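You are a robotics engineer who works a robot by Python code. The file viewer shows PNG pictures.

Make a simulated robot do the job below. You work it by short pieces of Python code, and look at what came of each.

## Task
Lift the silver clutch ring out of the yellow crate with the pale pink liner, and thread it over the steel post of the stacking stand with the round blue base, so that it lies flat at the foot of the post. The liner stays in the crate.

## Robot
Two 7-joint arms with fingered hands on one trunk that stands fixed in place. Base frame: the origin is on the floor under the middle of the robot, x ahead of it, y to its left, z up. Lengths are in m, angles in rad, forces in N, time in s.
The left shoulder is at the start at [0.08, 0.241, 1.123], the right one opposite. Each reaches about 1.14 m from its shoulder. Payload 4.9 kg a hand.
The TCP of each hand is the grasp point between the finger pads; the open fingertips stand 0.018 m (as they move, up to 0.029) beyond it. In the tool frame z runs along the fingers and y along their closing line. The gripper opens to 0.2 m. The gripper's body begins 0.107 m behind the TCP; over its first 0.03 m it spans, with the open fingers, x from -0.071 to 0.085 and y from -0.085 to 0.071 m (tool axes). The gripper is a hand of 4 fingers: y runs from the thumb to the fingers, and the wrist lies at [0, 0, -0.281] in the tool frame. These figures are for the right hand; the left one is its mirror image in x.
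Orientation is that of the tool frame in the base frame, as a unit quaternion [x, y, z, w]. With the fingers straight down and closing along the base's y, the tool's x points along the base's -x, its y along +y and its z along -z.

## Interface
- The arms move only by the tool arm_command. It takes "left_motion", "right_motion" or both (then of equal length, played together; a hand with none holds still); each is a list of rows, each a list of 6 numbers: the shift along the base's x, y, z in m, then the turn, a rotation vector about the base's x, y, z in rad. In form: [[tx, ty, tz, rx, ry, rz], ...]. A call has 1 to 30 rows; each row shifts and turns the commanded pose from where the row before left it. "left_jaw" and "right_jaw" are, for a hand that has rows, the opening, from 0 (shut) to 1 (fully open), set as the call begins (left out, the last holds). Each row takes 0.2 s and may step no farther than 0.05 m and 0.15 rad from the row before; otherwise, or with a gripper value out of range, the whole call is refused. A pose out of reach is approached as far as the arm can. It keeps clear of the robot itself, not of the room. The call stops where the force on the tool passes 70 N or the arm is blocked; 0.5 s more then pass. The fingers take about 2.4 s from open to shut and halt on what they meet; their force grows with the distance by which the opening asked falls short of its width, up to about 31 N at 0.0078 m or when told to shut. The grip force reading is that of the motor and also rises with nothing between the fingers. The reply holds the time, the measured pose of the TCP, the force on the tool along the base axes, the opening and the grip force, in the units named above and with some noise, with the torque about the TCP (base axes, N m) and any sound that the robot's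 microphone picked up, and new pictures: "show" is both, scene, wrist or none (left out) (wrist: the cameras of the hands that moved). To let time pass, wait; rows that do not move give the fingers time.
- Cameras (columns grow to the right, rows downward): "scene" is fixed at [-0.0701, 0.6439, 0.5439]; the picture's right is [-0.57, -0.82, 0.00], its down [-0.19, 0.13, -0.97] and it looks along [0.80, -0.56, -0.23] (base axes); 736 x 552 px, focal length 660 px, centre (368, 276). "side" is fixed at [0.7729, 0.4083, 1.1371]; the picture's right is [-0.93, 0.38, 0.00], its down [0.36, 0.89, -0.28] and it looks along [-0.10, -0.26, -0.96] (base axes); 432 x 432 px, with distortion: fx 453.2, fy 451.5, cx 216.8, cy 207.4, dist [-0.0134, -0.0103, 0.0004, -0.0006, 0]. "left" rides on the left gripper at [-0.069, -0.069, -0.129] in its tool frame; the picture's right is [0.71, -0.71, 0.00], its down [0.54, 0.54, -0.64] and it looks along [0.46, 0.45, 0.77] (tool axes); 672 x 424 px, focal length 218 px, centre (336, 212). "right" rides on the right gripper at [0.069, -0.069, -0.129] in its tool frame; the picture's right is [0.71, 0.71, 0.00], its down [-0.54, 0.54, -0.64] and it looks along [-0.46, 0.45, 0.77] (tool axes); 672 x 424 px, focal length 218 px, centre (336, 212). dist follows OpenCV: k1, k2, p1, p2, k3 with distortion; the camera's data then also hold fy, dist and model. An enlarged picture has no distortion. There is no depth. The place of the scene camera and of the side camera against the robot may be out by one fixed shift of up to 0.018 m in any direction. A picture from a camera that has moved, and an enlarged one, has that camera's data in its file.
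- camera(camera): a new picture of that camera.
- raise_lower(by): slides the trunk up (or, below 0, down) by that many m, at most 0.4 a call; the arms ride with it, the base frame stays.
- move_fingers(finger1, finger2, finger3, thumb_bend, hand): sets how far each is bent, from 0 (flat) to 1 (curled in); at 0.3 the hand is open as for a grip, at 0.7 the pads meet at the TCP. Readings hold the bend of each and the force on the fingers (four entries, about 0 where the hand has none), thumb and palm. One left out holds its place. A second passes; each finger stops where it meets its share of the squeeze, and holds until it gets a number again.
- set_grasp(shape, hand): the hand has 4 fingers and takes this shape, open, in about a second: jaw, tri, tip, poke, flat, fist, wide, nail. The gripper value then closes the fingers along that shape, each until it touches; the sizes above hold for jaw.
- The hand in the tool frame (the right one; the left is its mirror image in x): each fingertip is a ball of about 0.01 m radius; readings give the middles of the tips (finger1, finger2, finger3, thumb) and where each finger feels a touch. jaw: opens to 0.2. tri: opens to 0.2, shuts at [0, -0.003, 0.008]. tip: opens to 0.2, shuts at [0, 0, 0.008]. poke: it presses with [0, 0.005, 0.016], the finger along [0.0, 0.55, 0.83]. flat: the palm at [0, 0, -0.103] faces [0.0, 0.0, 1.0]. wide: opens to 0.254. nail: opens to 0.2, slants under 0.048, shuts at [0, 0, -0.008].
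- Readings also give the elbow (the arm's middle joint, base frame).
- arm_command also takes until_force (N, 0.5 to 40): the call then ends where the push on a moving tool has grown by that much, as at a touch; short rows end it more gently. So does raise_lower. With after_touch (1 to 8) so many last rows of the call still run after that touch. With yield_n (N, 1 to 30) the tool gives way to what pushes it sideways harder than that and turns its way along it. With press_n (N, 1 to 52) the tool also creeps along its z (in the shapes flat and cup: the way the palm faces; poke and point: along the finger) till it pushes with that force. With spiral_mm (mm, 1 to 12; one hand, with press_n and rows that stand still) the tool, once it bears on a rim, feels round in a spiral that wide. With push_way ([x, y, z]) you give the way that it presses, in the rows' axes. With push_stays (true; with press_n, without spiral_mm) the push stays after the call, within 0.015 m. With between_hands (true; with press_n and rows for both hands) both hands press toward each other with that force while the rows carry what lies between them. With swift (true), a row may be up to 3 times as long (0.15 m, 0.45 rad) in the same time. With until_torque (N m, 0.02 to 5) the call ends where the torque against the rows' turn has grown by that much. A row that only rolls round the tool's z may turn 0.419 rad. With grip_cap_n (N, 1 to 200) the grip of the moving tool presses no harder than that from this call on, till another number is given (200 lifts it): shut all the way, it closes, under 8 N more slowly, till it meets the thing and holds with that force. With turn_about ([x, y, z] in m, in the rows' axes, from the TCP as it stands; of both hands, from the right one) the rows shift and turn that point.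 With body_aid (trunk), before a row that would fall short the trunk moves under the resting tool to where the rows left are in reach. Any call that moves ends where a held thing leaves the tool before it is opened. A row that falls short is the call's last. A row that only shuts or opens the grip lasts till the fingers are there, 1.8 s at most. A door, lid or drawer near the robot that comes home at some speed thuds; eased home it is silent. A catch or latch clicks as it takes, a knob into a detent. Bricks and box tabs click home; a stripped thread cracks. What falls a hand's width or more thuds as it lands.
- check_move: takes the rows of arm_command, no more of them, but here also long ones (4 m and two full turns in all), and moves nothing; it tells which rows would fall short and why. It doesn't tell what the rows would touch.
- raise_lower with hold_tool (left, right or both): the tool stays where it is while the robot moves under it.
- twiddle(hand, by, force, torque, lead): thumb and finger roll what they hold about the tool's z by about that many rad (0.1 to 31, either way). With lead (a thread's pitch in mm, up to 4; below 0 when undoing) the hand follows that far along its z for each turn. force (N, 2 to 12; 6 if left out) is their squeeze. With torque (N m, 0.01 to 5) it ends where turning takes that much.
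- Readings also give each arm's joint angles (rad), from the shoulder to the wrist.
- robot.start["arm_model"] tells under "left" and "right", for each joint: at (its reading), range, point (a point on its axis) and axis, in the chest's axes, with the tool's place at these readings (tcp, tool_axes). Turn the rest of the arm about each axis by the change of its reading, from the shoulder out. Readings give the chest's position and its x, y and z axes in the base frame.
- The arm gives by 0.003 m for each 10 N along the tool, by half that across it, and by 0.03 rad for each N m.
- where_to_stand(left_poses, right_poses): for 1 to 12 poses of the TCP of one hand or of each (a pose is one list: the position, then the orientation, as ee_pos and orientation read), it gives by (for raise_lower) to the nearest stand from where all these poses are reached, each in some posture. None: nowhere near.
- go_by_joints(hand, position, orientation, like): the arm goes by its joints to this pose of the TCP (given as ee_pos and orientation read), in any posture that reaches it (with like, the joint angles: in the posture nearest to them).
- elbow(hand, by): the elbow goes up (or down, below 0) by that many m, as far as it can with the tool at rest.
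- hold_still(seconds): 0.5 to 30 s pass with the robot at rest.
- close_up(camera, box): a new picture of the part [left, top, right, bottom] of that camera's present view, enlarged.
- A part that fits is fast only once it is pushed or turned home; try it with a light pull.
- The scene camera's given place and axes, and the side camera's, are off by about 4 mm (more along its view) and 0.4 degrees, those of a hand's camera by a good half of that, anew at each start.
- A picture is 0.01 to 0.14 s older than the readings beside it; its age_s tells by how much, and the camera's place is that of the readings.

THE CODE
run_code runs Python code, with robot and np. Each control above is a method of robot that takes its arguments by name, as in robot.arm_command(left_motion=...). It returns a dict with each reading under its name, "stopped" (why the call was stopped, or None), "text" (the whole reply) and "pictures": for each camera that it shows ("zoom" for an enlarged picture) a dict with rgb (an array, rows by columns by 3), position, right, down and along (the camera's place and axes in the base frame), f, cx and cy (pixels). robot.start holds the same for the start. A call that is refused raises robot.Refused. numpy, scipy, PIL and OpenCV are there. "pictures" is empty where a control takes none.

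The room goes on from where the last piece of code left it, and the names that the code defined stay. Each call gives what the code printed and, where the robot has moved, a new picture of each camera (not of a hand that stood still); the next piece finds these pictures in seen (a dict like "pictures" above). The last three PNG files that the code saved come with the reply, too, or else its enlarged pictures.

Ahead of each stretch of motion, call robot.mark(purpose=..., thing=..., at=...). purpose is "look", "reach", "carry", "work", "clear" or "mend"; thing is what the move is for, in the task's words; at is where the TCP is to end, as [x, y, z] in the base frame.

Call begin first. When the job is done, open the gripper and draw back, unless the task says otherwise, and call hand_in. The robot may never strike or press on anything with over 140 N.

Request:
begin()

```text
The code runs in /workdir/runs/start0.
t: 0.0
left_ee_pos: [0.4866, 0.3289, 0.527]
left_orientation: [0.0, 1.0, -0.001, 0.0]
left_ft_force: [-0.4, -0.2, 0.5]
left_moment: [-0.01, 0.04, 0.0]
left_grip_width: 0.1997
left_grasp_force: 0.1
left_shape: jaw
left_bend: [0.3, 0.3, 0.3, 0.3]
left_finger forces: [0.1, 0.0, 0.1, 0.1, 0.0, 0.0]
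left_fingertips: [[-0.1106, 0.0002, 0.0078], [-0.0004, 0.1105, 0.0077], [0.1097, 0.0003, 0.0085], [0.0, -0.1106, 0.0073]]
left_joint angles: [0.155, -0.044, 0.058, 2.047, 0.003, -2.002, 1.36]
left_elbow: [0.1008, 0.2462, 0.6745]
right_ee_pos: [0.4957, -0.0114, 0.4792]
right_orientation: [0.001, 1.0, 0.0, -0.001]
right_ft_force: [0.2, -0.3, 0.4]
right_moment: [-0.01, -0.03, 0.01]
right_grip_width: 0.2
right_grasp_force: 0.0
right_shape: jaw
right_bend: [0.3, 0.3, 0.3, 0.3]
right_finger forces: [0.0, 0.0, 0.1, 0.0, 0.1, 0.1]
right_fingertips: [[0.1093, 0.0001, 0.0084], [-0.0005, 0.1092, 0.0076], [-0.1092, -0.0008, 0.0082], [0.0002, -0.1092, 0.008]]
right_joint angles: [-0.079, 0.065, -0.449, 1.813, 0.028, -1.869, -1.037]
right_elbow: [0.1421, -0.2164, 0.6809]
trunk travel left (down, up): [-0.14, 0.7]
chest position: [0.0028, 0.001, 1.1222]
chest axes: [[1.0, 0.0, -0.0026], [0.0, 1.0, -0.0007], [0.0026, 0.0007, 1.0]]
at 0 s; pictures: scene, right, left, side
```

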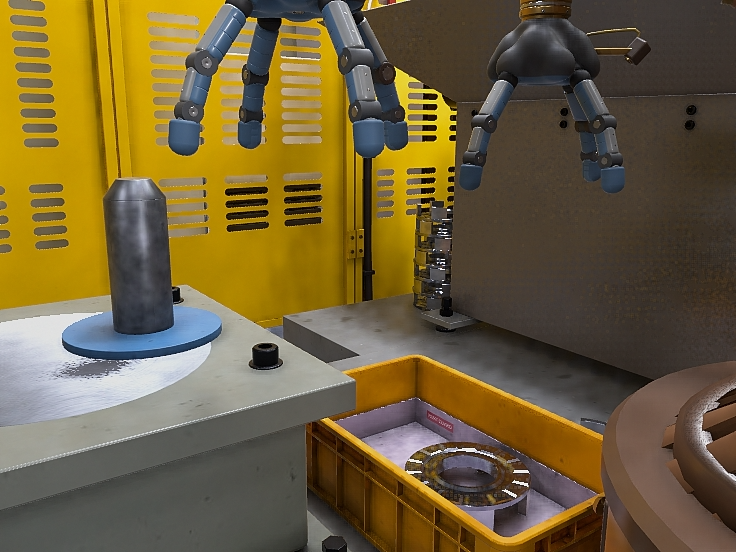

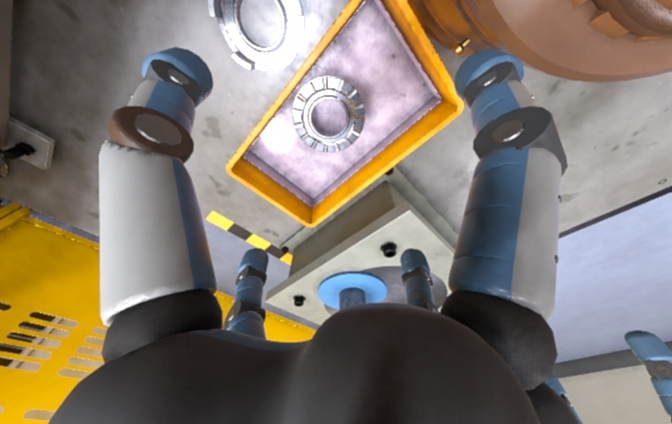

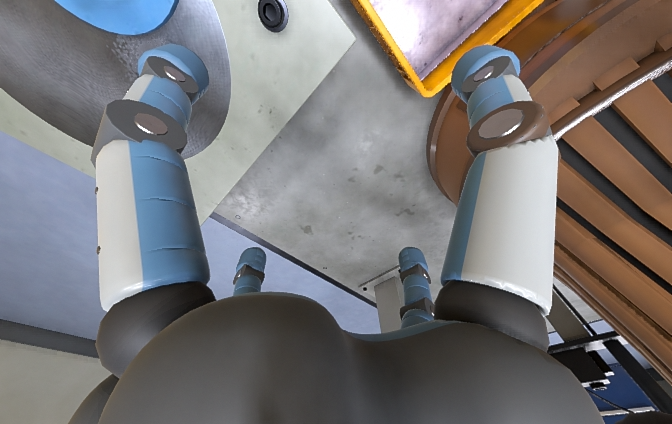

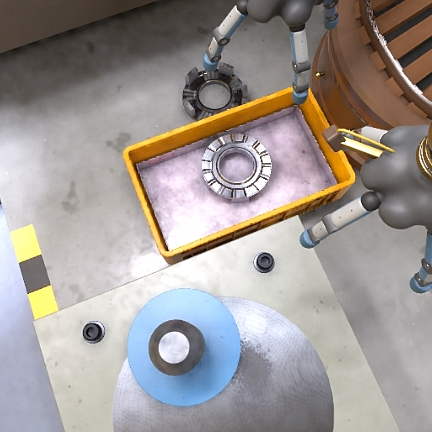

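```python
import pickle
print(robot.start.keys())
for k,v in robot.start['pictures'].items():
    print(k,{a:(b if a!='rgb' else b.shape) for a,b in v.items()})
print(robot.start['arm_model'])
from PIL import Image
Z={}
def cu(cam,box,name):
    r=robot.close_up(camera=cam,box=box)
    p=r['pictures']['zoom']
    Z[name]=p
    Image.fromarray(p['rgb']).save(name+'.png')
    print(name,{a:(b if a!='rgb' else b.shape) for a,b in p.items()})
    return p
cu('scene',[385,410,555,540],'s_ring')
cu('side',[185,115,290,220],'d_ring')
cu('right',[275,60,385,170],'r_ring')
```

```text
dict_keys(['stopped', 'text', 't', 'left_ee_pos', 'left_orientation', 'left_ft_force', 'left_moment', 'left_grip_width', 'left_grasp_force', 'left_shape', 'left_bend', 'left_finger forces', 'left_fingertips', 'left_joint angles', 'left_elbow', 'right_ee_pos', 'right_orientation', 'right_ft_force', 'right_moment', 'right_grip_width', 'right_grasp_force', 'right_shape', 'right_bend', 'right_finger forces', 'right_fingertips', 'right_joint angles', 'right_elbow', 'trunk travel left (down, up)', 'chest position', 'chest axes', 'pictures', 'arm_model'])
scene {'position': array([-0.0701,  0.6439,  0.5439]), 'right': array([-0.5735, -0.8192,  0.    ]), 'down': array([-0.1858,  0.1301, -0.9739]), 'along': array([ 0.7979, -0.5585, -0.2268]), 'f': 660.4, 'cx': 368.0, 'cy': 276.0, 'age_s': 0.055, 'rgb': (552, 736, 3)}
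right {'position': array([ 0.4274, -0.0798,  0.6079]), 'right': array([-0.7054,  0.7088, -0.0011]), 'down': array([0.543 , 0.5414, 0.6419]), 'along': array([ 0.4555,  0.4521, -0.7669]), 'f': 217.7, 'cx': 336.0, 'cy': 212.0, 'age_s': 0.038, 'rgb': (424, 672, 3)}
left {'position': array([0.5558, 0.2612, 0.6556]), 'right': array([-0.7083, -0.706 ,  0.0015]), 'down': array([-0.54  ,  0.5431,  0.643 ]), 'along': array([-0.4548,  0.4545, -0.7658]), 'f': 217.7, 'cx': 336.0, 'cy': 212.0, 'age_s': 0.034, 'rgb': (424, 672, 3)}
side {'position': array([0.7729, 0.4083, 1.1371]), 'right': array([-0.9265,  0.3764,  0.    ]), 'down': array([ 0.3618,  0.8906, -0.2757]), 'along': array([-0.1038, -0.2554, -0.9612]), 'f': 453.2, 'cx': 216.8, 'cy': 207.4, 'fy': 451.5, 'dist': array([-0.0134, -0.0103,  0.0004, -0.0006,  0.    ]), 'model': 'radial', 'age_s': 0.066, 'rgb': (432, 432, 3)}
{'left': {'at': [0.15464, -0.04433, 0.05777, 2.04797, 0.00367, -2.00172, 1.36031], 'range': [[-1.8675, 1.8675], [-1.15192, 2.16421], [-2.56563, 2.56563], [0.03491, 2.56563], [-2.86234, 2.86234], [-2.00713, 2.00713], [-3.00197, 3.00197]], 'point': [[0.0768, 0.24, 0.1108], [0.0771, 0.2401, 0.0005], [0.0716, 0.2393, -0.1335], [0.0991, 0.2461, -0.448], [0.2332, 0.275, -0.4298], [0.4821, 0.3283, -0.3114], [0.4824, 0.3283, -0.3814]], 'axis': [[-0.0026, -0.0007, 1.0], [0.154, -0.9881, -0.0003], [0.0413, 0.0061, 0.9991], [0.2107, -0.9776, -0.0027], [-0.8866, -0.1899, -0.4218], [0.2091, -0.9779, 0.0006], [-0.0045, -0.0003, 1.0]], 'slides': [False, False, False, False, False, False, False], 'tcp': [0.4834, 0.3283, -0.5921], 'tool_axes': [[-1.0, -0.0002, -0.0045], [-0.0002, 1.0, 0.0003], [0.0045, 0.0003, -1.0]]}, 'right': {'at': [-0.07924, 0.06405, -0.44768, 1.8134, 0.02827, -1.86942, -1.03603], 'range': [[-1.8675, 1.8675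], [-1.15192, 2.16421], [-2.56563, 2.56563], [0.03491, 2.56563], [-2.86234, 2.86234], [-2.00713, 2.00713], [-3.00197, 3.00197]], 'point': [[0.0768, -0.2419, 0.1105], [0.0771, -0.2418, 0.0002], [0.086, -0.241, -0.1337], [0.1425, -0.2184, -0.4436], [0.2622, -0.1488, -0.4437], [0.4927, -0.0122, -0.36], [0.493, -0.0122, -0.43]], 'axis': [[0.0026, 0.0007, -1.0], [0.0792, -0.9969, -0.0005], [0.0663, 0.0058, -0.9978], [0.502, -0.8644, 0.0283], [0.8212, 0.4866, 0.2981], [0.5095, -0.8605, 0.0014], [0.0043, 0.0009, -1.0]], 'slides': [False, False, False, False, False, False, False], 'tcp': [0.4939, -0.012, -0.6407], 'tool_axes': [[-1.0, 0.0002, -0.0043], [0.0001, 1.0, 0.0009], [0.0043, 0.0009, -1.0]]}}
s_ring {'position': array([-0.0701,  0.6439,  0.5439]), 'right': array([-0.5735, -0.8192,  0.    ]), 'down': array([-0.1858,  0.1301, -0.9739]), 'along': array([ 0.7979, -0.5585, -0.2268]), 'f': 2804.2, 'cx': -65.1, 'cy': -569.0, 'age_s': 0.055, 'rgb': (552, 736, 3)}
d_ring {'position': array([0.7729, 0.4083, 1.1371]), 'right': array([-0.9265,  0.3764,  0.    ]), 'down': array([ 0.3618,  0.8906, -0.2757]), 'along': array([-0.1038, -0.2554, -0.9612]), 'f': 1855.2, 'cx': 131.1, 'cy': 380.0, 'age_s': 0.066, 'rgb': (432, 432, 3)}
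r_ring {'position': array([ 0.4274, -0.0798,  0.6079]), 'right': array([-0.7054,  0.7088, -0.0011]), 'down': array([0.543 , 0.5414, 0.6419]), 'along': array([ 0.4555,  0.4521, -0.7669]), 'f': 839.3, 'cx': 359.1, 'cy': 585.9, 'age_s': 0.038, 'rgb': (424, 672, 3)}
at 0 s; pictures: s_ring.png, d_ring.png, r_ring.png
```

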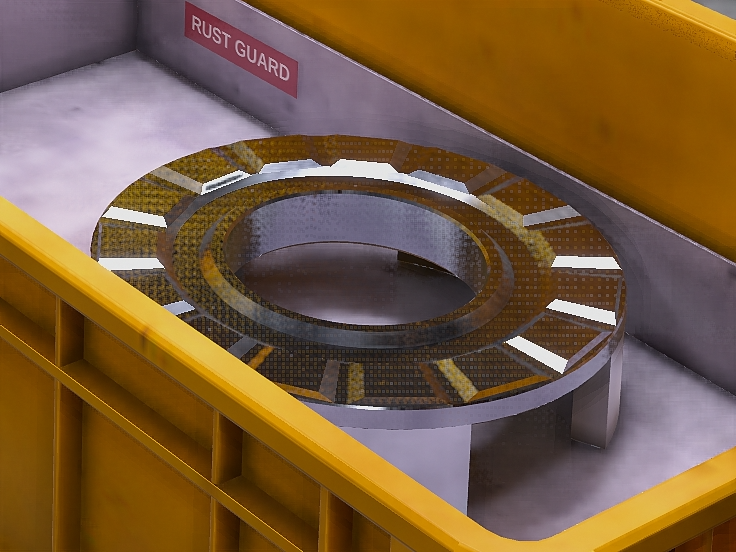

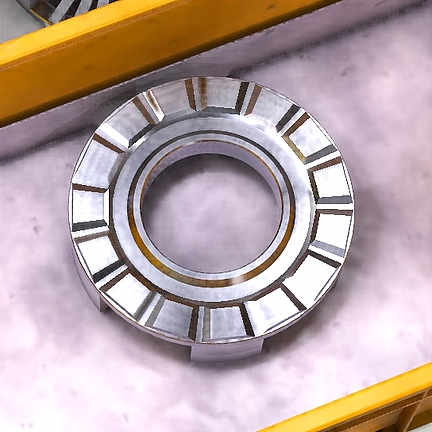

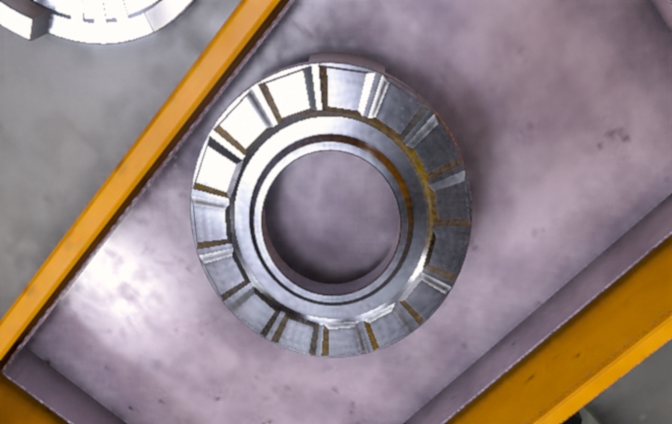

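```python
cu('scene',[20,165,280,375],'s_post')
cu('side',[115,280,255,420],'d_post')
cu('scene',[290,330,620,552],'s_crate')
```

```text
s_post {'position': array([-0.0701,  0.6439,  0.5439]), 'right': array([-0.5735, -0.8192,  0.    ]), 'down': array([-0.1858,  0.1301, -0.9739]), 'along': array([ 0.7979, -0.5585, -0.2268]), 'f': 1735.9, 'cx': 941.0, 'cy': 291.8, 'age_s': 0.055, 'rgb': (552, 736, 3)}
d_post {'position': array([0.7729, 0.4083, 1.1371]), 'right': array([-0.9265,  0.3764,  0.    ]), 'down': array([ 0.3618,  0.8906, -0.2757]), 'along': array([-0.1038, -0.2554, -0.9612]), 'f': 1385.3, 'cx': 313.2, 'cy': -222.8, 'age_s': 0.066, 'rgb': (432, 432, 3)}
s_crate {'position': array([-0.0701,  0.6439,  0.5439]), 'right': array([-0.5735, -0.8192,  0.    ]), 'down': array([-0.1858,  0.1301, -0.9739]), 'along': array([ 0.7979, -0.5585, -0.2268]), 'f': 1472.9, 'cx': 174.0, 'cy': -63.6, 'age_s': 0.055, 'rgb': (552, 736, 3)}
at 0 s; pictures: s_post.png, d_post.png, s_crate.png
```

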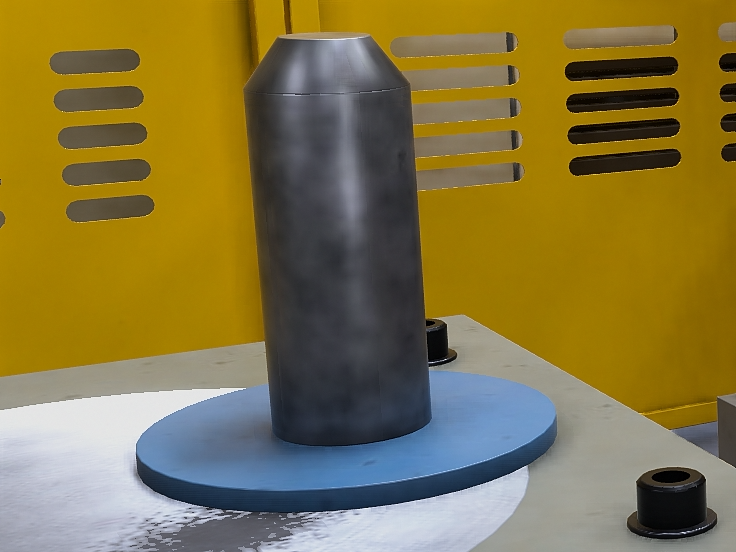

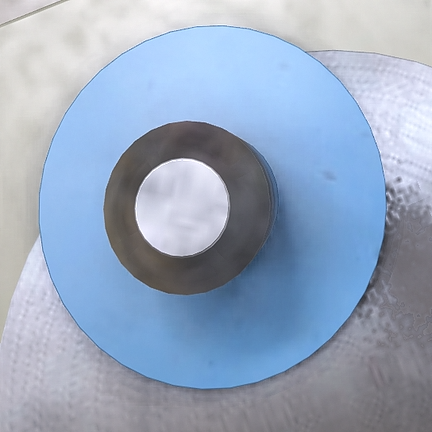

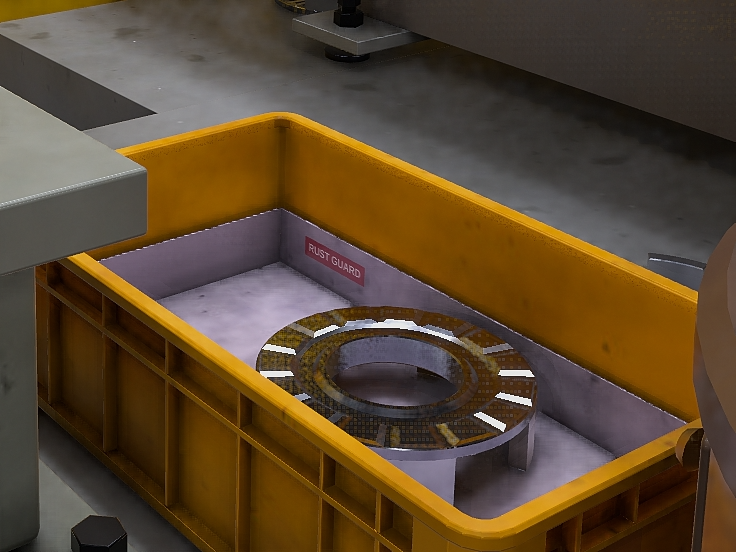

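```python
cu('side',[110,50,370,280],'d_crate')
cu('side',[175,55,255,135],'d_ring2')
cu('right',[300,250,410,330],'r_post')
```

```text
d_crate {'position': array([0.7729, 0.4083, 1.1371]), 'right': array([-0.9265,  0.3764,  0.    ]), 'down': array([ 0.3618,  0.8906, -0.2757]), 'along': array([-0.1038, -0.2554, -0.9612]), 'f': 750.0, 'cx': 177.1, 'cy': 286.8, 'age_s': 0.066, 'rgb': (432, 432, 3)}
d_ring2 {'position': array([0.7729, 0.4083, 1.1371]), 'right': array([-0.9265,  0.3764,  0.    ]), 'down': array([ 0.3618,  0.8906, -0.2757]), 'along': array([-0.1038, -0.2554, -0.9612]), 'f': 2428.3, 'cx': 225.4, 'cy': 821.4, 'age_s': 0.066, 'rgb': (432, 432, 3)}
r_post {'position': array([ 0.4274, -0.0798,  0.6079]), 'right': array([-0.7054,  0.7088, -0.0011]), 'down': array([0.543 , 0.5414, 0.6419]), 'along': array([ 0.4555,  0.4521, -0.7669]), 'f': 1154.0, 'cx': 235.3, 'cy': -201.4, 'age_s': 0.038, 'rgb': (424, 672, 3)}
at 0 s; pictures: d_crate.png, d_ring2.png, r_post.png
```

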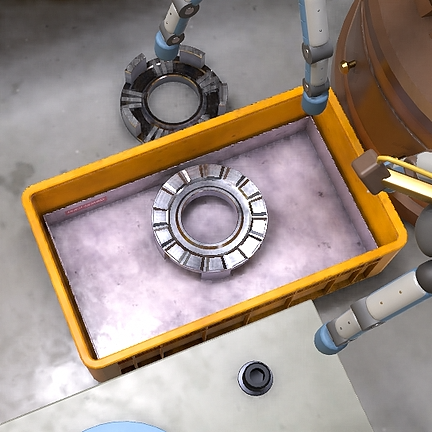

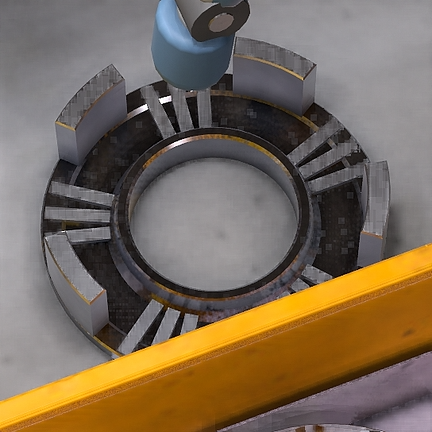

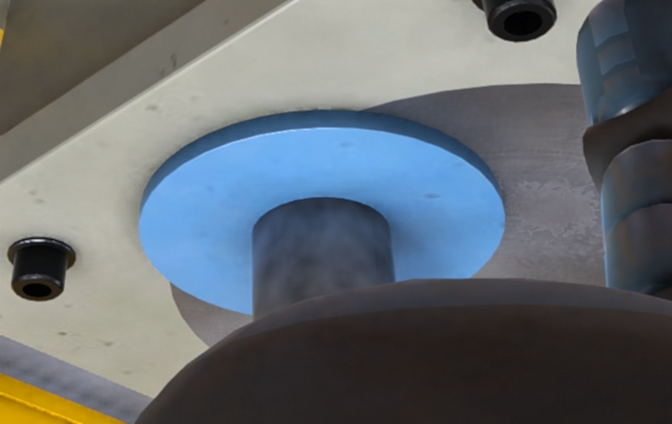

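```python
import cv2
from scipy.optimize import least_squares
def proj(P,c):
    P=np.atleast_2d(P)-c['position']
    x=P@c['right'];y=P@c['down'];z=P@c['along']
    x=x/z;y=y/z
    if 'dist' in c:
        k1,k2,p1,p2,k3=c['dist'];r2=x*x+y*y
        s=1+k1*r2+k2*r2*r2+k3*r2**3
        x,y=x*s+2*p1*x*y+p2*(r2+2*x*x), y*s+p1*(r2+2*y*y)+2*p2*x*y
    return np.stack([c['f']*x+c['cx'],c.get('fy',c['f'])*y+c['cy']],1)
def ray(u,v,c):
    d=c['right']*(u-c['cx'])/c['f']+c['down']*(v-c['cy'])/c.get('fy',c['f'])+c['along']
    return d/np.linalg.norm(d)
def atz(u,v,c,z):
    d=ray(u,v,c);return c['position']+d*(z-c['position'][2])/d[2]
def tri(obs):
    A=np.zeros((3,3));b=np.zeros(3)
    for u,v,c in obs:
        d=ray(u,v,c);M=np.eye(3)-np.outer(d,d);A+=M;b+=M@c['position']
    P=np.linalg.solve(A,b)
    return P,[np.round((np.eye(3)-np.outer(ray(u,v,c),ray(u,v,c)))@(P-c['position']),4) for u,v,c in obs]
def circ(x,y,z,r,n=360):
    t=np.linspace(0,2*np.pi,n);return np.stack([x+r*np.cos(t),y+r*np.sin(t),np.full(n,z)],1)
def cfit(obs,x0):
    def res(p):
        out=[]
        for c,pts in obs:
            for u,v in pts:
                P=atz(u,v,c,p[2]); 
                a=np.arctan2(P[1]-p[1],P[0]-p[0])+np.linspace(-.5,.5,401)
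                C=np.stack([p[0]+p[3]*np.cos(a),p[1]+p[3]*np.sin(a),np.full(401,p[2])],1)
                d=np.linalg.norm(proj(C,c)-[u,v],axis=1).min()
                sg=np.sign(np.hypot(P[0]-p[0],P[1]-p[1])-p[3])
                out.append(sg*d/c['f']*np.linalg.norm(P-c['position'])*1000)
        return out
    s=least_squares(res,x0,diff_step=1e-3);return s.x,np.round(s.fun,1)
print(tri([(358,258,Z['s_ring']),(212,206,Z['d_ring']),(332,216,Z['r_ring'])]))
print(tri([(358,258,Z['s_ring']),(212,206,Z['d_ring'])]))
print(tri([(212,206,Z['d_ring']),(332,216,Z['r_ring'])]))
print('post top',tri([(324,36,Z['s_post']),(182,207,Z['d_post'])]))
print('base',tri([(350,418,Z['s_post']),(212,207,Z['d_post']),(322,218,Z['r_post'])]))
ro=[(Z['s_ring'],[(91,255),(330,135),(627,290),(400,408),(150,172),(540,182),(560,379)]),
    (Z['d_ring'],[(70,205),(354,210),(215,77),(213,343),(110,115),(315,303)]),
    (Z['r_ring'],[(191,208),(472,210),(332,62),(330,357)])]
print(cfit(ro,[0.65,0.06,0.2,0.07]))
bo=[(Z['s_post'],[(136,455),(556,412),(300,490),(450,372),(450,473)]),
    (Z['d_post'],[(39,207),(386,210),(215,25),(212,388)]),
    (Z['r_post'],[(139,220),(505,212),(322,127)])]
print(cfit(bo,[0.65,0.45,0.4,0.09]))
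```

```text
(array([0.56086052, 0.0258493 , 0.04480757]), [array([-0.0013,  0.0019, -0.0041]), array([-0.0036, -0.005 ,  0.0024]), array([0.0049, 0.0031, 0.0017])])
(array([0.56305104, 0.02878679, 0.048296  ]), [array([ 0.0022,  0.0035, -0.0016]), array([-0.0022, -0.0035,  0.0016])])
(array([0.56059675, 0.02548666, 0.02545419]), [array([-0.0006,  0.0005, -0.0001]), array([ 0.0006, -0.0005,  0.0001])])
post top (array([0.83324792, 0.39579137, 0.4708987 ]), [array([0.0009, 0.0031, 0.    ]), array([-0.0009, -0.0031, -0.    ])])
base (array([0.83491358, 0.39630588, 0.2586766 ]), [array([-0.0022,  0.0026, -0.0096]), array([-0.0019, -0.0065, -0.0001]), array([0.0041, 0.0039, 0.0097])])
(array([0.56132597, 0.02834018, 0.04803027, 0.09018701]), array([-1.7,  2.2,  2.3, -2.2,  0.9,  4. , -0. ,  1.3, -3. , -7. ,  5.3,
       -3.1,  2.3, -0.1, -0.7,  3.8, -4. ]))
(array([0.10012704, 0.48052867, 0.69402644, 0.71049908]), array([ -1.6,   4.8, -13.9,  19.8, -11.3,  53.1, -55.2, -14.9,  14.8,
       -17.5,  20.7,  -7.3]))
at 0 s; pictures: none, as the robot has not moved
```

```python
from scipy.spatial.transform import Rotation as Rot
from PIL import ImageDraw
S=robot.start
def tips(r,h):
    R=Rot.from_quat(r[h+'_orientation']).as_matrix()
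    return np.array(r[h+'_ee_pos'])+np.array(r[h+'_fingertips'])@R.T
def overlay(c,items,name,scale=1):
    im=Image.fromarray(c['rgb']).resize((c['rgb'].shape[1]*scale,c['rgb'].shape[0]*scale),Image.BICUBIC);d=ImageDraw.Draw(im)
    for P,col in items:
        uv=proj(P,c)*scale
        for u,v in uv:
            rr=2 if len(uv)<20 else 0.5
            d.ellipse([u-rr,v-rr,u+rr,v+rr],fill=col)
    im.save(name+'.png')
TL,TR=tips(S,'left'),tips(S,'right')
print(TL,TR)
for k in ['scene','side']:
    print(k,proj(TL,S['pictures'][k]),proj(TR,S['pictures'][k]))
a=robot.close_up(camera='scene',box=[150,20,430,200])['pictures']['zoom'];Z['s_L']=a
b=robot.close_up(camera='scene',box=[440,80,650,220])['pictures']['zoom'];Z['s_R']=b
overlay(a,[(TL,'red')],'o1');overlay(b,[(TR,'red')],'o2')
overlay(S['pictures']['side'],[(TL,'red'),(TR,'red')],'o3',3)
```

```text
[[0.5972     0.3290844  0.51919962]
 [0.487      0.43938438 0.51907902]
 [0.3769     0.329183   0.51849942]
 [0.4866     0.21828562 0.51992121]] [[ 0.38638384 -0.01108138  0.47101862]
 [ 0.4964032   0.0977988   0.4715988 ]
 [ 0.60488156 -0.01241838  0.47078162]
 [ 0.4952656  -0.12059937  0.47120063]]
scene [[252.54730797 145.66558055]
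 [190.18340424 152.02787289]
 [369.79357094 154.20122823]
 [396.2438988  145.85376816]] [[611.05491311 188.38313134]
 [472.58058342 185.58242996]
 [475.87175706 175.9849966 ]
 [590.97696432 177.29476962]]
side [[311.99573666 233.2579893 ]
 [419.49439362 276.55292109]
 [448.48866015 177.86990452]
 [347.26500864 138.53423501]] [[331.47022014  19.24632782]
 [301.04870877  91.03859049]
 [215.18102626  59.1629278 ]
 [249.37605115  -9.4729188 ]]
at 0 s; pictures: o1.png, o2.png, o3.png
```

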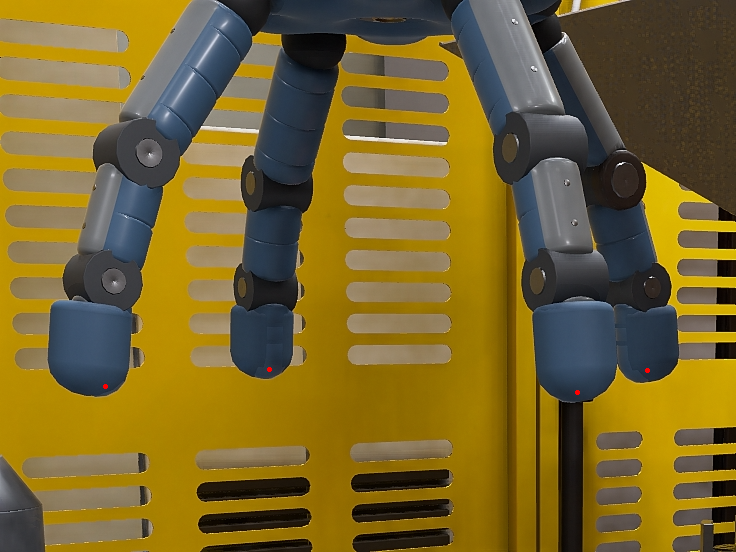

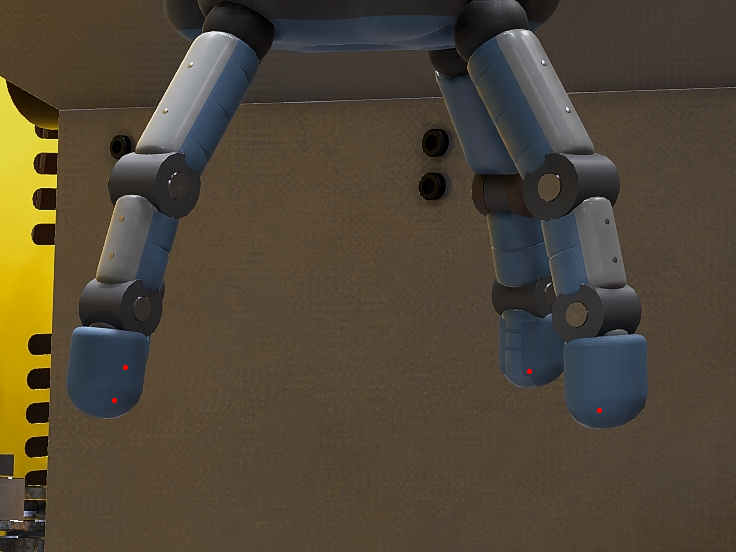

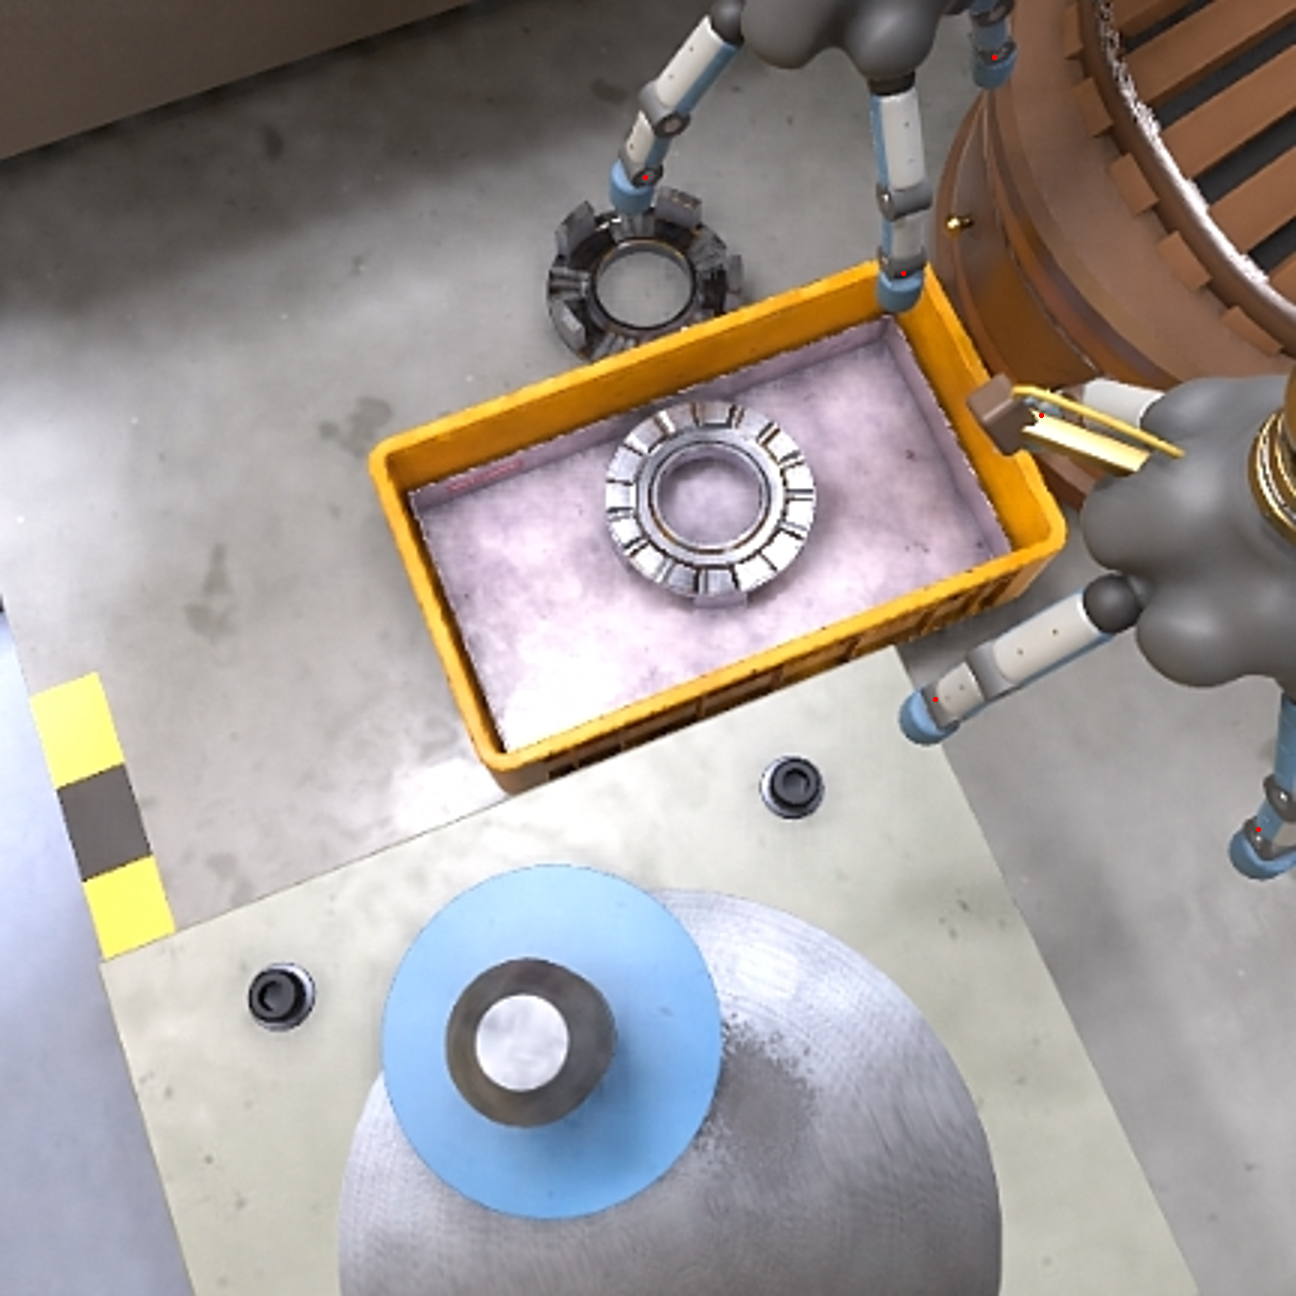

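```python
cu('side',[190,0,350,120],'d_R')
cu('side',[280,190,432,310],'d_L')
cu('right',[215,0,475,230],'r_crate')
```

```text
d_R {'position': array([0.7729, 0.4083, 1.1371]), 'right': array([-0.9265,  0.3764,  0.    ]), 'down': array([ 0.3618,  0.8906, -0.2757]), 'along': array([-0.1038, -0.2554, -0.9612]), 'f': 1216.7, 'cx': 72.0, 'cy': 614.9, 'age_s': 0.066, 'rgb': (432, 432, 3)}
d_L {'position': array([0.7729, 0.4083, 1.1371]), 'right': array([-0.9265,  0.3764,  0.    ]), 'down': array([ 0.3618,  0.8906, -0.2757]), 'along': array([-0.1038, -0.2554, -0.9612]), 'f': 1278.5, 'cx': -178.5, 'cy': 94.8, 'age_s': 0.066, 'rgb': (432, 432, 3)}
r_crate {'position': array([ 0.4274, -0.0798,  0.6079]), 'right': array([-0.7054,  0.7088, -0.0011]), 'down': array([0.543 , 0.5414, 0.6419]), 'along': array([ 0.4555,  0.4521, -0.7669]), 'f': 401.4, 'cx': 319.4, 'cy': 390.8, 'age_s': 0.038, 'rgb': (424, 672, 3)}
at 0 s; pictures: d_R.png, d_L.png, r_crate.png
```

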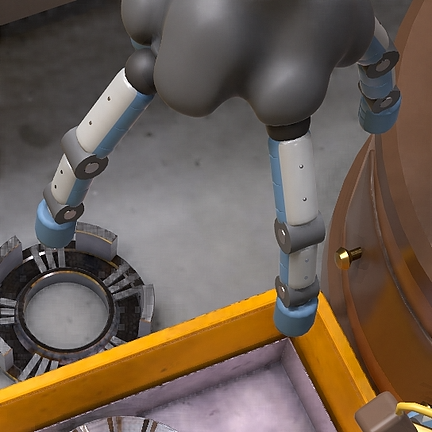

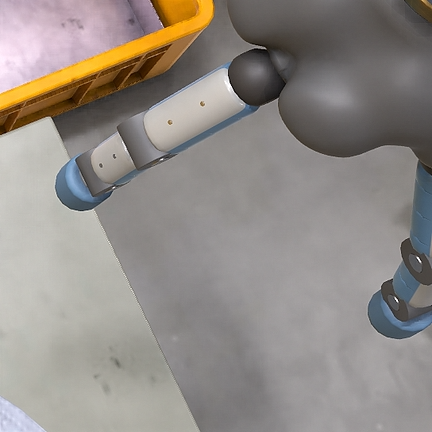

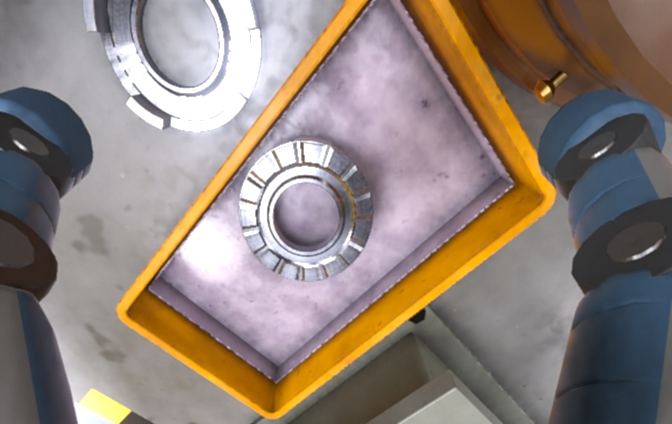

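```python
cu('left',[230,0,450,120],'l_blk')
cu('right',[270,170,440,320],'r_blk')
cu('scene',[150,270,370,400],'s_blk')
```

```text
l_blk {'position': array([0.5558, 0.2612, 0.6556]), 'right': array([-0.7083, -0.706 ,  0.0015]), 'down': array([-0.54  ,  0.5431,  0.643 ]), 'along': array([-0.4548,  0.4545, -0.7658]), 'f': 665.1, 'cx': 323.8, 'cy': 647.6, 'age_s': 0.034, 'rgb': (424, 672, 3)}
r_blk {'position': array([ 0.4274, -0.0798,  0.6079]), 'right': array([-0.7054,  0.7088, -0.0011]), 'down': array([0.543 , 0.5414, 0.6419]), 'along': array([ 0.4555,  0.4521, -0.7669]), 'f': 615.5, 'cx': 282.3, 'cy': 118.7, 'age_s': 0.038, 'rgb': (424, 672, 3)}
s_blk {'position': array([-0.0701,  0.6439,  0.5439]), 'right': array([-0.5735, -0.8192,  0.    ]), 'down': array([-0.1858,  0.1301, -0.9739]), 'along': array([ 0.7979, -0.5585, -0.2268]), 'f': 2209.4, 'cx': 729.3, 'cy': 78.6, 'age_s': 0.055, 'rgb': (552, 736, 3)}
at 0 s; pictures: l_blk.png, r_blk.png, s_blk.png
```

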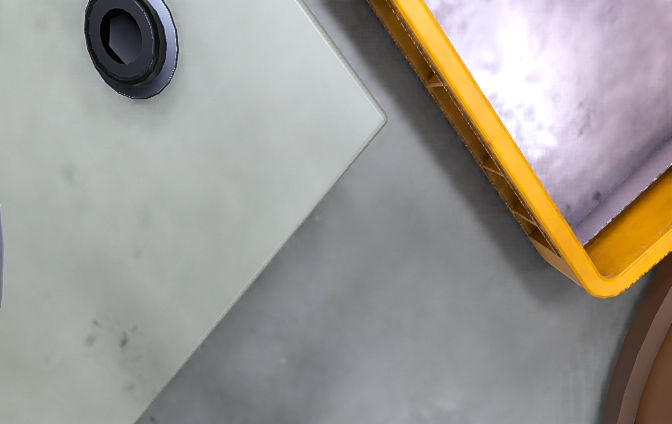

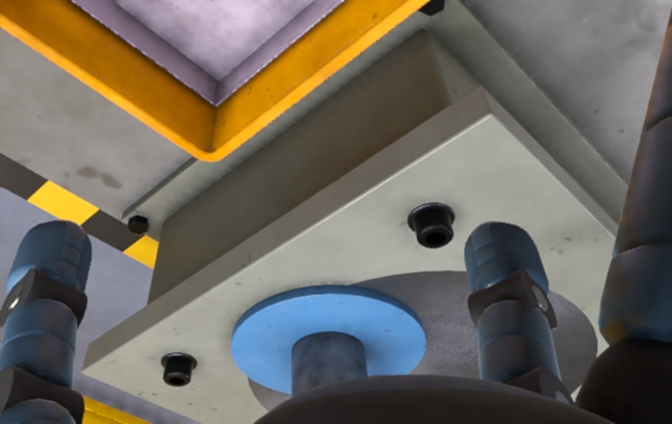

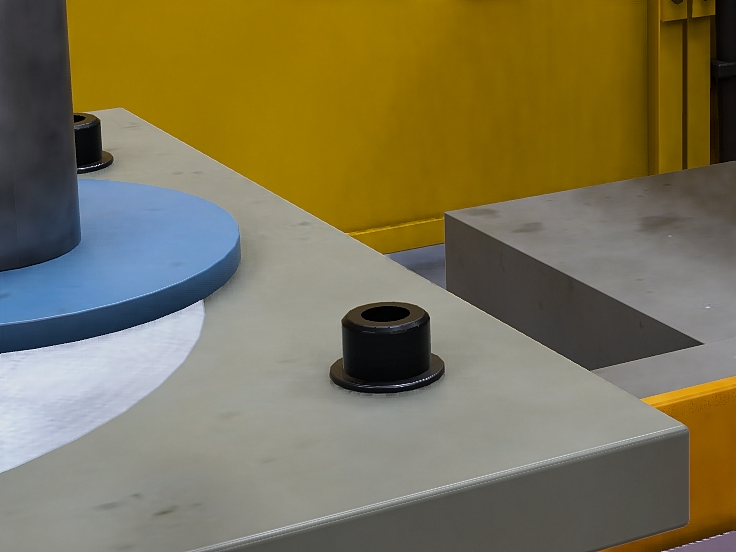

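```python
cu('side',[225,195,325,295],'d_blk1')
cu('side',[20,280,120,380],'d_blk2')
cu('left',[40,0,200,100],'l_base')
```

```text
d_blk1 {'position': array([0.7729, 0.4083, 1.1371]), 'right': array([-0.9265,  0.3764,  0.    ]), 'down': array([ 0.3618,  0.8906, -0.2757]), 'along': array([-0.1038, -0.2554, -0.9612]), 'f': 1947.2, 'cx': -34.6, 'cy': 53.6, 'age_s': 0.066, 'rgb': (432, 432, 3)}
d_blk2 {'position': array([0.7729, 0.4083, 1.1371]), 'right': array([-0.9265,  0.3764,  0.    ]), 'down': array([ 0.3618,  0.8906, -0.2757]), 'along': array([-0.1038, -0.2554, -0.9612]), 'f': 1937.4, 'cx': 845.3, 'cy': -312.0, 'age_s': 0.066, 'rgb': (432, 432, 3)}
l_base {'position': array([0.5558, 0.2612, 0.6556]), 'right': array([-0.7083, -0.706 ,  0.0015]), 'down': array([-0.54  ,  0.5431,  0.643 ]), 'along': array([-0.4548,  0.4545, -0.7658]), 'f': 914.5, 'cx': 1243.2, 'cy': 890.4, 'age_s': 0.034, 'rgb': (424, 672, 3)}
at 0 s; pictures: d_blk1.png, d_blk2.png, l_base.png
```

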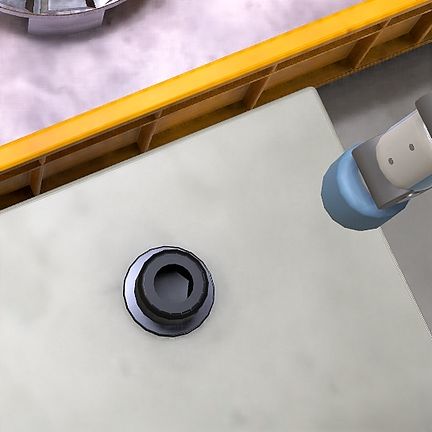

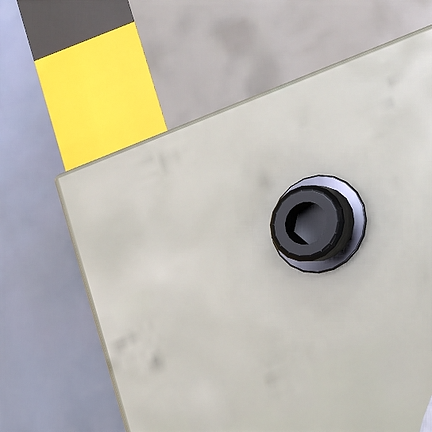

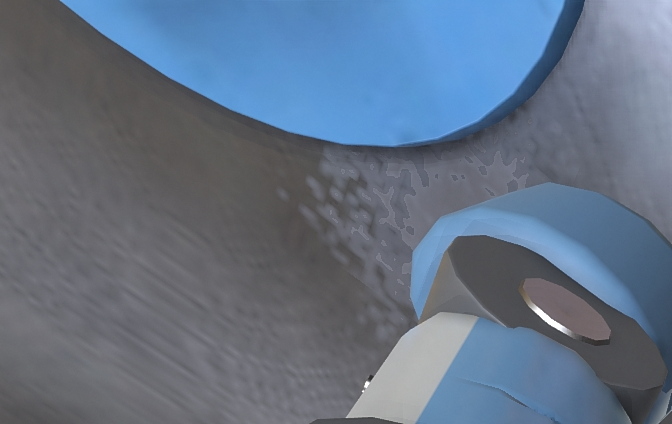

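```python
camof={'s':'scene','d':'side','r':'right','l':'left'}
LM={'b1':[('s_blk',386,313),('d_blk1',174,283),('l_blk',122,37),('r_blk',434,237),('r_post',521,19),('s_post',671,477)],
'b2':[('d_blk2',304,224),('r_blk',177,378),('r_post',37,289),('s_post',425,322)],
'c1':[('s_blk',686,427),('d_blk1',314,88),('l_blk',386,120),('r_blk',492,113)],
'c2':[('s_blk',121,108),('d_blk2',58,177),('r_blk',83,371)],
'lA':[('s_crate',281,208),('d_crate',43,214),('r_crate',148,289)],
'lB':[('r_crate',514,185),('l_blk',583,246),('d_crate',379,247)],
'pt':[('s_post',324,36),('d_post',182,207)]}
FT=[('s_L',89,356,'left',1),('s_L',262,348,'left',0),('s_L',575,361,'left',2),('s_L',646,350,'left',3),
('s_R',106,380,'right',1),('s_R',531,355,'right',3),('s_R',606,388,'right',0),
('d_L',82,185,'left',0),('d_L',396,312,'left',1),('d_R',55,228,'right',2),('d_R',294,317,'right',1),('d_R',378,117,'right',0)]
def corr(c,dp,dr):
    R=Rot.from_rotvec(dr).as_matrix();o=dict(c);o['position']=c['position']+dp
    for k in ['right','down','along']:o[k]=R@c[k]
    return o
keys=list(LM)
P0=np.concatenate([tri([(u,v,Z[n]) for n,u,v in LM[k]])[0] for k in keys])
def unpack(x):
    cm=x[0:3];D={}
    for i,k in enumerate('sdrl'):
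        D[k]=(x[3+6*i:6+6*i]+(cm if k in 'sd' else 0),x[6+6*i:9+6*i])
    return D,x[27],x[28],x[29:].reshape(-1,3)
def res(x):
    D,dl,dz,P=unpack(x);o=list(x[0:3]/0.012)
    for i,k in enumerate('sdrl'):
        s=1 if k in 'sd' else .55
        o+=list(x[3+6*i:6+6*i]/(0.003*s))+list(x[6+6*i:9+6*i]/(0.005*s))
    o+=[(dl-0.004)/0.003,(dz+0.005)/0.002]
    for k,p in zip(keys,P):
        for n,u,v in LM[k]:
            c=corr(Z[n],*D[n[0]]);o+=list((proj(p,c)[0]-[u,v])/1.5)
    for n,u,v,h,i in FT:
        c=corr(Z[n],*D[n[0]]);t=np.array(S[h+'_fingertips'][i]);t[:2]*=(0.11+dl)/np.linalg.norm(t[:2]);t[2]=0.008+dz
        p=np.array(S[h+'_ee_pos'])+Rot.from_quat(S[h+'_orientation']).apply(t)
        o+=list((proj(p,c)[0]-[u,v])/2.5)
    return np.array(o)
x0=np.r_[np.zeros(29),P0]
s=least_squares(res,x0,x_scale=0.01)
D,dl,dz,P=unpack(s.x)
np.set_printoptions(precision=4,suppress=True,linewidth=150)
print(D,dl,dz);print(dict(zip(keys,P)));print(np.round(s.fun,1))
def C(n): return corr(Z[n],*D[n[0]])
def cfit(obs,x0):
    def res(p):
        out=[]
        Cc=circ(*p,n=1441)
        for c,pts in obs:
            uv=proj(Cc,c);ctr=uv.mean(0)
            for q in pts:
                d=np.linalg.norm(uv-q,axis=1);i=min(d.argmin(),1439);t=uv[i+1]-uv[i];t/=np.linalg.norm(t)
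                out.append((q[0]-uv[i,0])*t[1]-(q[1]-uv[i,1])*t[0])
        return out
    s=least_squares(res,x0,x_scale=0.01,diff_step=1e-4);return s.x,np.round(s.fun,1)
ro=[(C('s_ring'),[(91,255),(330,135),(627,290),(400,408),(150,172),(540,182),(560,379)]),
    (C('d_ring'),[(70,205),(354,210),(215,77),(213,343),(110,115),(315,303)]),
    (C('r_ring'),[(191,208),(472,210),(332,62),(330,357)])]
RO=cfit(ro,[0.56,0.03,0.045,0.09]);print('ring outer',RO)
ri=[(C('s_ring'),[(226,250),(350,191),(489,268),(370,326)]),
    (C('d_ring'),[(140,205),(284,208),(212,141),(212,273)]),
    (C('r_ring'),[(263,222),(400,222),(332,149),(332,295)])]
RI=cfit(ri,[0.56,0.03,0.045,0.045]);print('ring inner',RI)
bo=[(C('s_post'),[(136,455),(556,412),(300,490),(450,372),(450,473)]),
    (C('d_post'),[(39,207),(386,210),(215,25),(212,388)]),
    (C('r_post'),[(139,220),(505,212),(322,127)]),(C('l_base'),[(62,0),(200,96),(390,146),(545,50)])]
BO=cfit(bo,[0.835,0.4,0.26,0.11]);print('base',BO)
ps=[(C('s_post'),[(244,92),(411,86),(330,94)]),(C('d_post'),[(104,207),(188,121),(188,294),(272,207)])]
print('shoulder',cfit(ps,[0.835,0.4,0.44,0.04]))
pf=[(C('s_post'),[(272,430),(431,420),(345,445)]),(C('r_post'),[(253,230),(322,197),(390,226)])]
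print('foot',cfit(pf,[0.835,0.4,0.26,0.04]))
pt=[(C('s_post'),[(278,37),(371,35),(324,39)]),(C('d_post'),[(135,207),(230,207),(182,158),(182,256)])]
print('top',cfit(pt,[0.835,0.4,0.47,0.02]))
```

```text
{'s': (array([-0.0007, -0.0043, -0.0077]), array([-0.005 ,  0.0018,  0.0028])), 'd': (array([-0.0043, -0.0066, -0.0022]), array([-0.0016,  0.0032, -0.0038])), 'r': (array([-0.0022,  0.0002,  0.0009]), array([ 0.0011, -0.0001,  0.0006])), 'l': (array([-0.0012, -0.003 ,  0.0014]), array([-0.0046,  0.0026,  0.0005]))} 0.002128894231150255 -0.0018455179507148797
{'b1': array([0.6264, 0.3049, 0.2711]), 'b2': array([0.9772, 0.3038, 0.2713]), 'c1': array([0.5234, 0.2427, 0.2476]), 'c2': array([1.0784, 0.2416, 0.247 ]), 'lA': array([ 0.7952, -0.0723,  0.0517]), 'lB': array([0.344 , 0.1781, 0.0647]), 'pt': array([0.8282, 0.3912, 0.4631])}
[-0.2 -0.4 -0.4  0.6  0.3 -1.  -1.   0.4  0.6 -0.6 -0.4  0.9 -0.3  0.6 -0.8 -1.3  0.1  0.5  0.4 -0.1  0.2 -0.7 -1.8  0.8 -1.7  1.   0.2 -0.6  1.6
  0.1  0.4 -0.7  0.1 -0.3 -0.3  0.9 -0.5  0.8  0.   0.3 -0.4  0.3 -1.3 -0.5  1.3 -0.4 -0.5 -2.1  0.3 -0.2 -0.1 -0.4  0.1  0.4  0.4 -0.1 -0.1  0.9
  0.   0.1  0.7 -0.1  0.3  0.2 -0.4 -0.   1.  -0.  -0.6 -0.4  0.3  1.1 -0.   0.4  2.   0.6 -0.   0.1  0.5  0.6  0.6 -0.1 -0.3 -0.2  0.3 -0.1  0.1
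 -1.  -0.4  1.  -0.4 -0.1  0.1  0.3  0.2 -0.2 -0.3  0.3 -0.6  0.3 -0.5  0.6 -1.6]
ring outer (array([0.5564, 0.0259, 0.0478, 0.0897]), array([-0.5,  0.1, -0.1, -0.1,  1.2, -3.6, -2.4,  0.6,  1.5,  1.2,  0.3,  0.1,  0.7,  0.6,  0.2,  2.4, -1.7]))
ring inner (array([0.5565, 0.026 , 0.0491, 0.0444]), array([ 1.7, -0.5, -0.6, -1.1, -1.5, -0.8,  0.6, -0.2,  1.1,  0.9,  1.3, -2.1]))
base (array([0.8278, 0.3912, 0.259 , 0.1046]), array([-2.3,  0.3,  0.8, -0.3, -1. , -0.2, -0.6, -0.8, -0. , -0.5, -0.4,  3.4,  2.8, -0.8,  0.5, -0.6]))
shoulder (array([0.8276, 0.3913, 0.4377, 0.0401]), array([-1.4, -0.3,  1.4, -0.5,  0.6,  1.1, -0.5]))
foot (array([0.8282, 0.3917, 0.2607, 0.0398]), array([-0.3, -1.4, -0.8,  0.4,  1.7,  0.5]))
top (array([0.8279, 0.391 , 0.4633, 0.0219]), array([-1. ,  0.1,  0.2, -0.2, -0.1,  0.1,  1.1]))
at 0 s; pictures: none, as the robot has not moved
```

```python
rc=np.array([0.5564,0.026]);pc=np.array([0.8279,0.3912])
def oncyl(u,v,c,R,ctr=rc,far=False):
    d=ray(u,v,c);o=c['position'][:2]-ctr
    a=d[:2]@d[:2];b=2*o@d[:2];cc=o@o-R*R;disc=max(b*b-4*a*cc,0)
    t=(-b+(1 if far else -1)*np.sqrt(disc))/(2*a);P=c['position']+t*d
    return round(np.degrees(np.arctan2(*(P[:2]-ctr)[::-1])),1),round(P[2],4)
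c=C('s_ring')
for n,q in dict(rimtop=(400,408),rimbot=(400,428),legA_edge_top=(471,425),legA_edge_low=(468,512),legB_top=(611,358),legB_bot=(605,449)).items():print(n,oncyl(*q,c,0.0897))
print('bore far top/bot',oncyl(350,191,c,0.0445,far=True),oncyl(350,242,c,0.0445,far=True))
c=C('d_ring')
for q in [(191,361),(261,352),(100,311)]:
    print('d leg',oncyl(*q,c,0.0897),[ (z,np.round(atz(*q,c,z)[:2]-rc,4)) for z in (0.003,)])
c=C('r_ring')
for q in [(310,55),(385,66)]: print('r leg',oncyl(*q,c,0.0897))
# crate rim
print('rim A',tri([(283,114,C('s_crate')),(25,193,C('d_crate')),(118,312,C('r_crate'))]))
print('rim B',tri([(505,541,C('s_crate')),(404,244,C('d_crate')),(553,200,C('r_crate')),(603,294,C('l_blk'))]))
print('liner floor A',atz(281,261,C('s_crate'),0.004))
for z in (0.05,0.055,0.06):
    print(z,'liner top -y wall',[atz(*q,C('s_crate'),z) for q in [(281,208),(450,297),(685,421)]],[atz(*q,C('d_crate'),z) for q in [(43,214),(305,116)]])
a=robot.close_up(camera='scene',box=[450,0,660,200])['pictures']['zoom'];Z['s_R2']=a;Image.fromarray(a['rgb']).save('a.png')
a=robot.close_up(camera='side',box=[300,90,432,260])['pictures']['zoom'];Z['d_L2']=a;Image.fromarray(a['rgb']).save('b.png')
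```

```text
rimtop (np.float64(145.5), np.float64(0.0478))
rimbot (np.float64(145.7), np.float64(0.0409))
legA_edge_top (np.float64(160.3), np.float64(0.04))
legA_edge_low (np.float64(160.7), np.float64(0.0095))
legB_top (np.float64(-156.7), np.float64(0.0395))
legB_bot (np.float64(-156.7), np.float64(0.0065))
bore far top/bot (np.float64(-40.5), np.float64(0.0494)) (np.float64(-41.5), np.float64(0.0295))
d leg (np.float64(59.5), np.float64(0.0071)) [(0.003, array([0.045 , 0.0762]))]
d leg (np.float64(88.2), np.float64(0.0111)) [(0.003, array([0.0013, 0.0876]))]
d leg (np.float64(15.6), np.float64(0.0062)) [(0.003, array([0.086 , 0.0231]))]
r leg (np.float64(-127.7), np.float64(0.0251))
r leg (np.float64(-156.7), np.float64(0.0255))
rim A (array([ 0.8065, -0.083 ,  0.1259]), [array([-0.0011, -0.0011, -0.0005]), array([ 0.0006, -0.0001,  0.0001]), array([0.0005, 0.0012, 0.0004])])
rim B (array([0.3269, 0.1919, 0.1236]), [array([ 0.0067,  0.0071, -0.0014]), array([-0.0031, -0.0033,  0.002 ]), array([-0.002 , -0.0031, -0.0013]), array([-0.0016, -0.0007,  0.0007])])
liner floor A [ 0.7959 -0.0737  0.004 ]
0.05 liner top -y wall [array([ 0.7976, -0.0739,  0.05  ]), array([ 0.6076, -0.075 ,  0.05  ]), array([ 0.4108, -0.076 ,  0.05  ])] [array([ 0.7944, -0.0755,  0.05  ]), array([ 0.3469, -0.0752,  0.05  ])]
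0.055 liner top -y wall [array([ 0.7887, -0.0665,  0.055 ]), array([ 0.6006, -0.0677,  0.055 ]), array([ 0.4059, -0.0687,  0.055 ])] [array([ 0.7943, -0.0733,  0.055 ]), array([ 0.3488, -0.073 ,  0.055 ])]
0.06 liner top -y wall [array([ 0.7798, -0.0592,  0.06  ]), array([ 0.5936, -0.0603,  0.06  ]), array([ 0.4009, -0.0613,  0.06  ])] [array([ 0.7941, -0.0711,  0.06  ]), array([ 0.3508, -0.0708,  0.06  ])]
at 0 s; pictures: a.png, b.png
```

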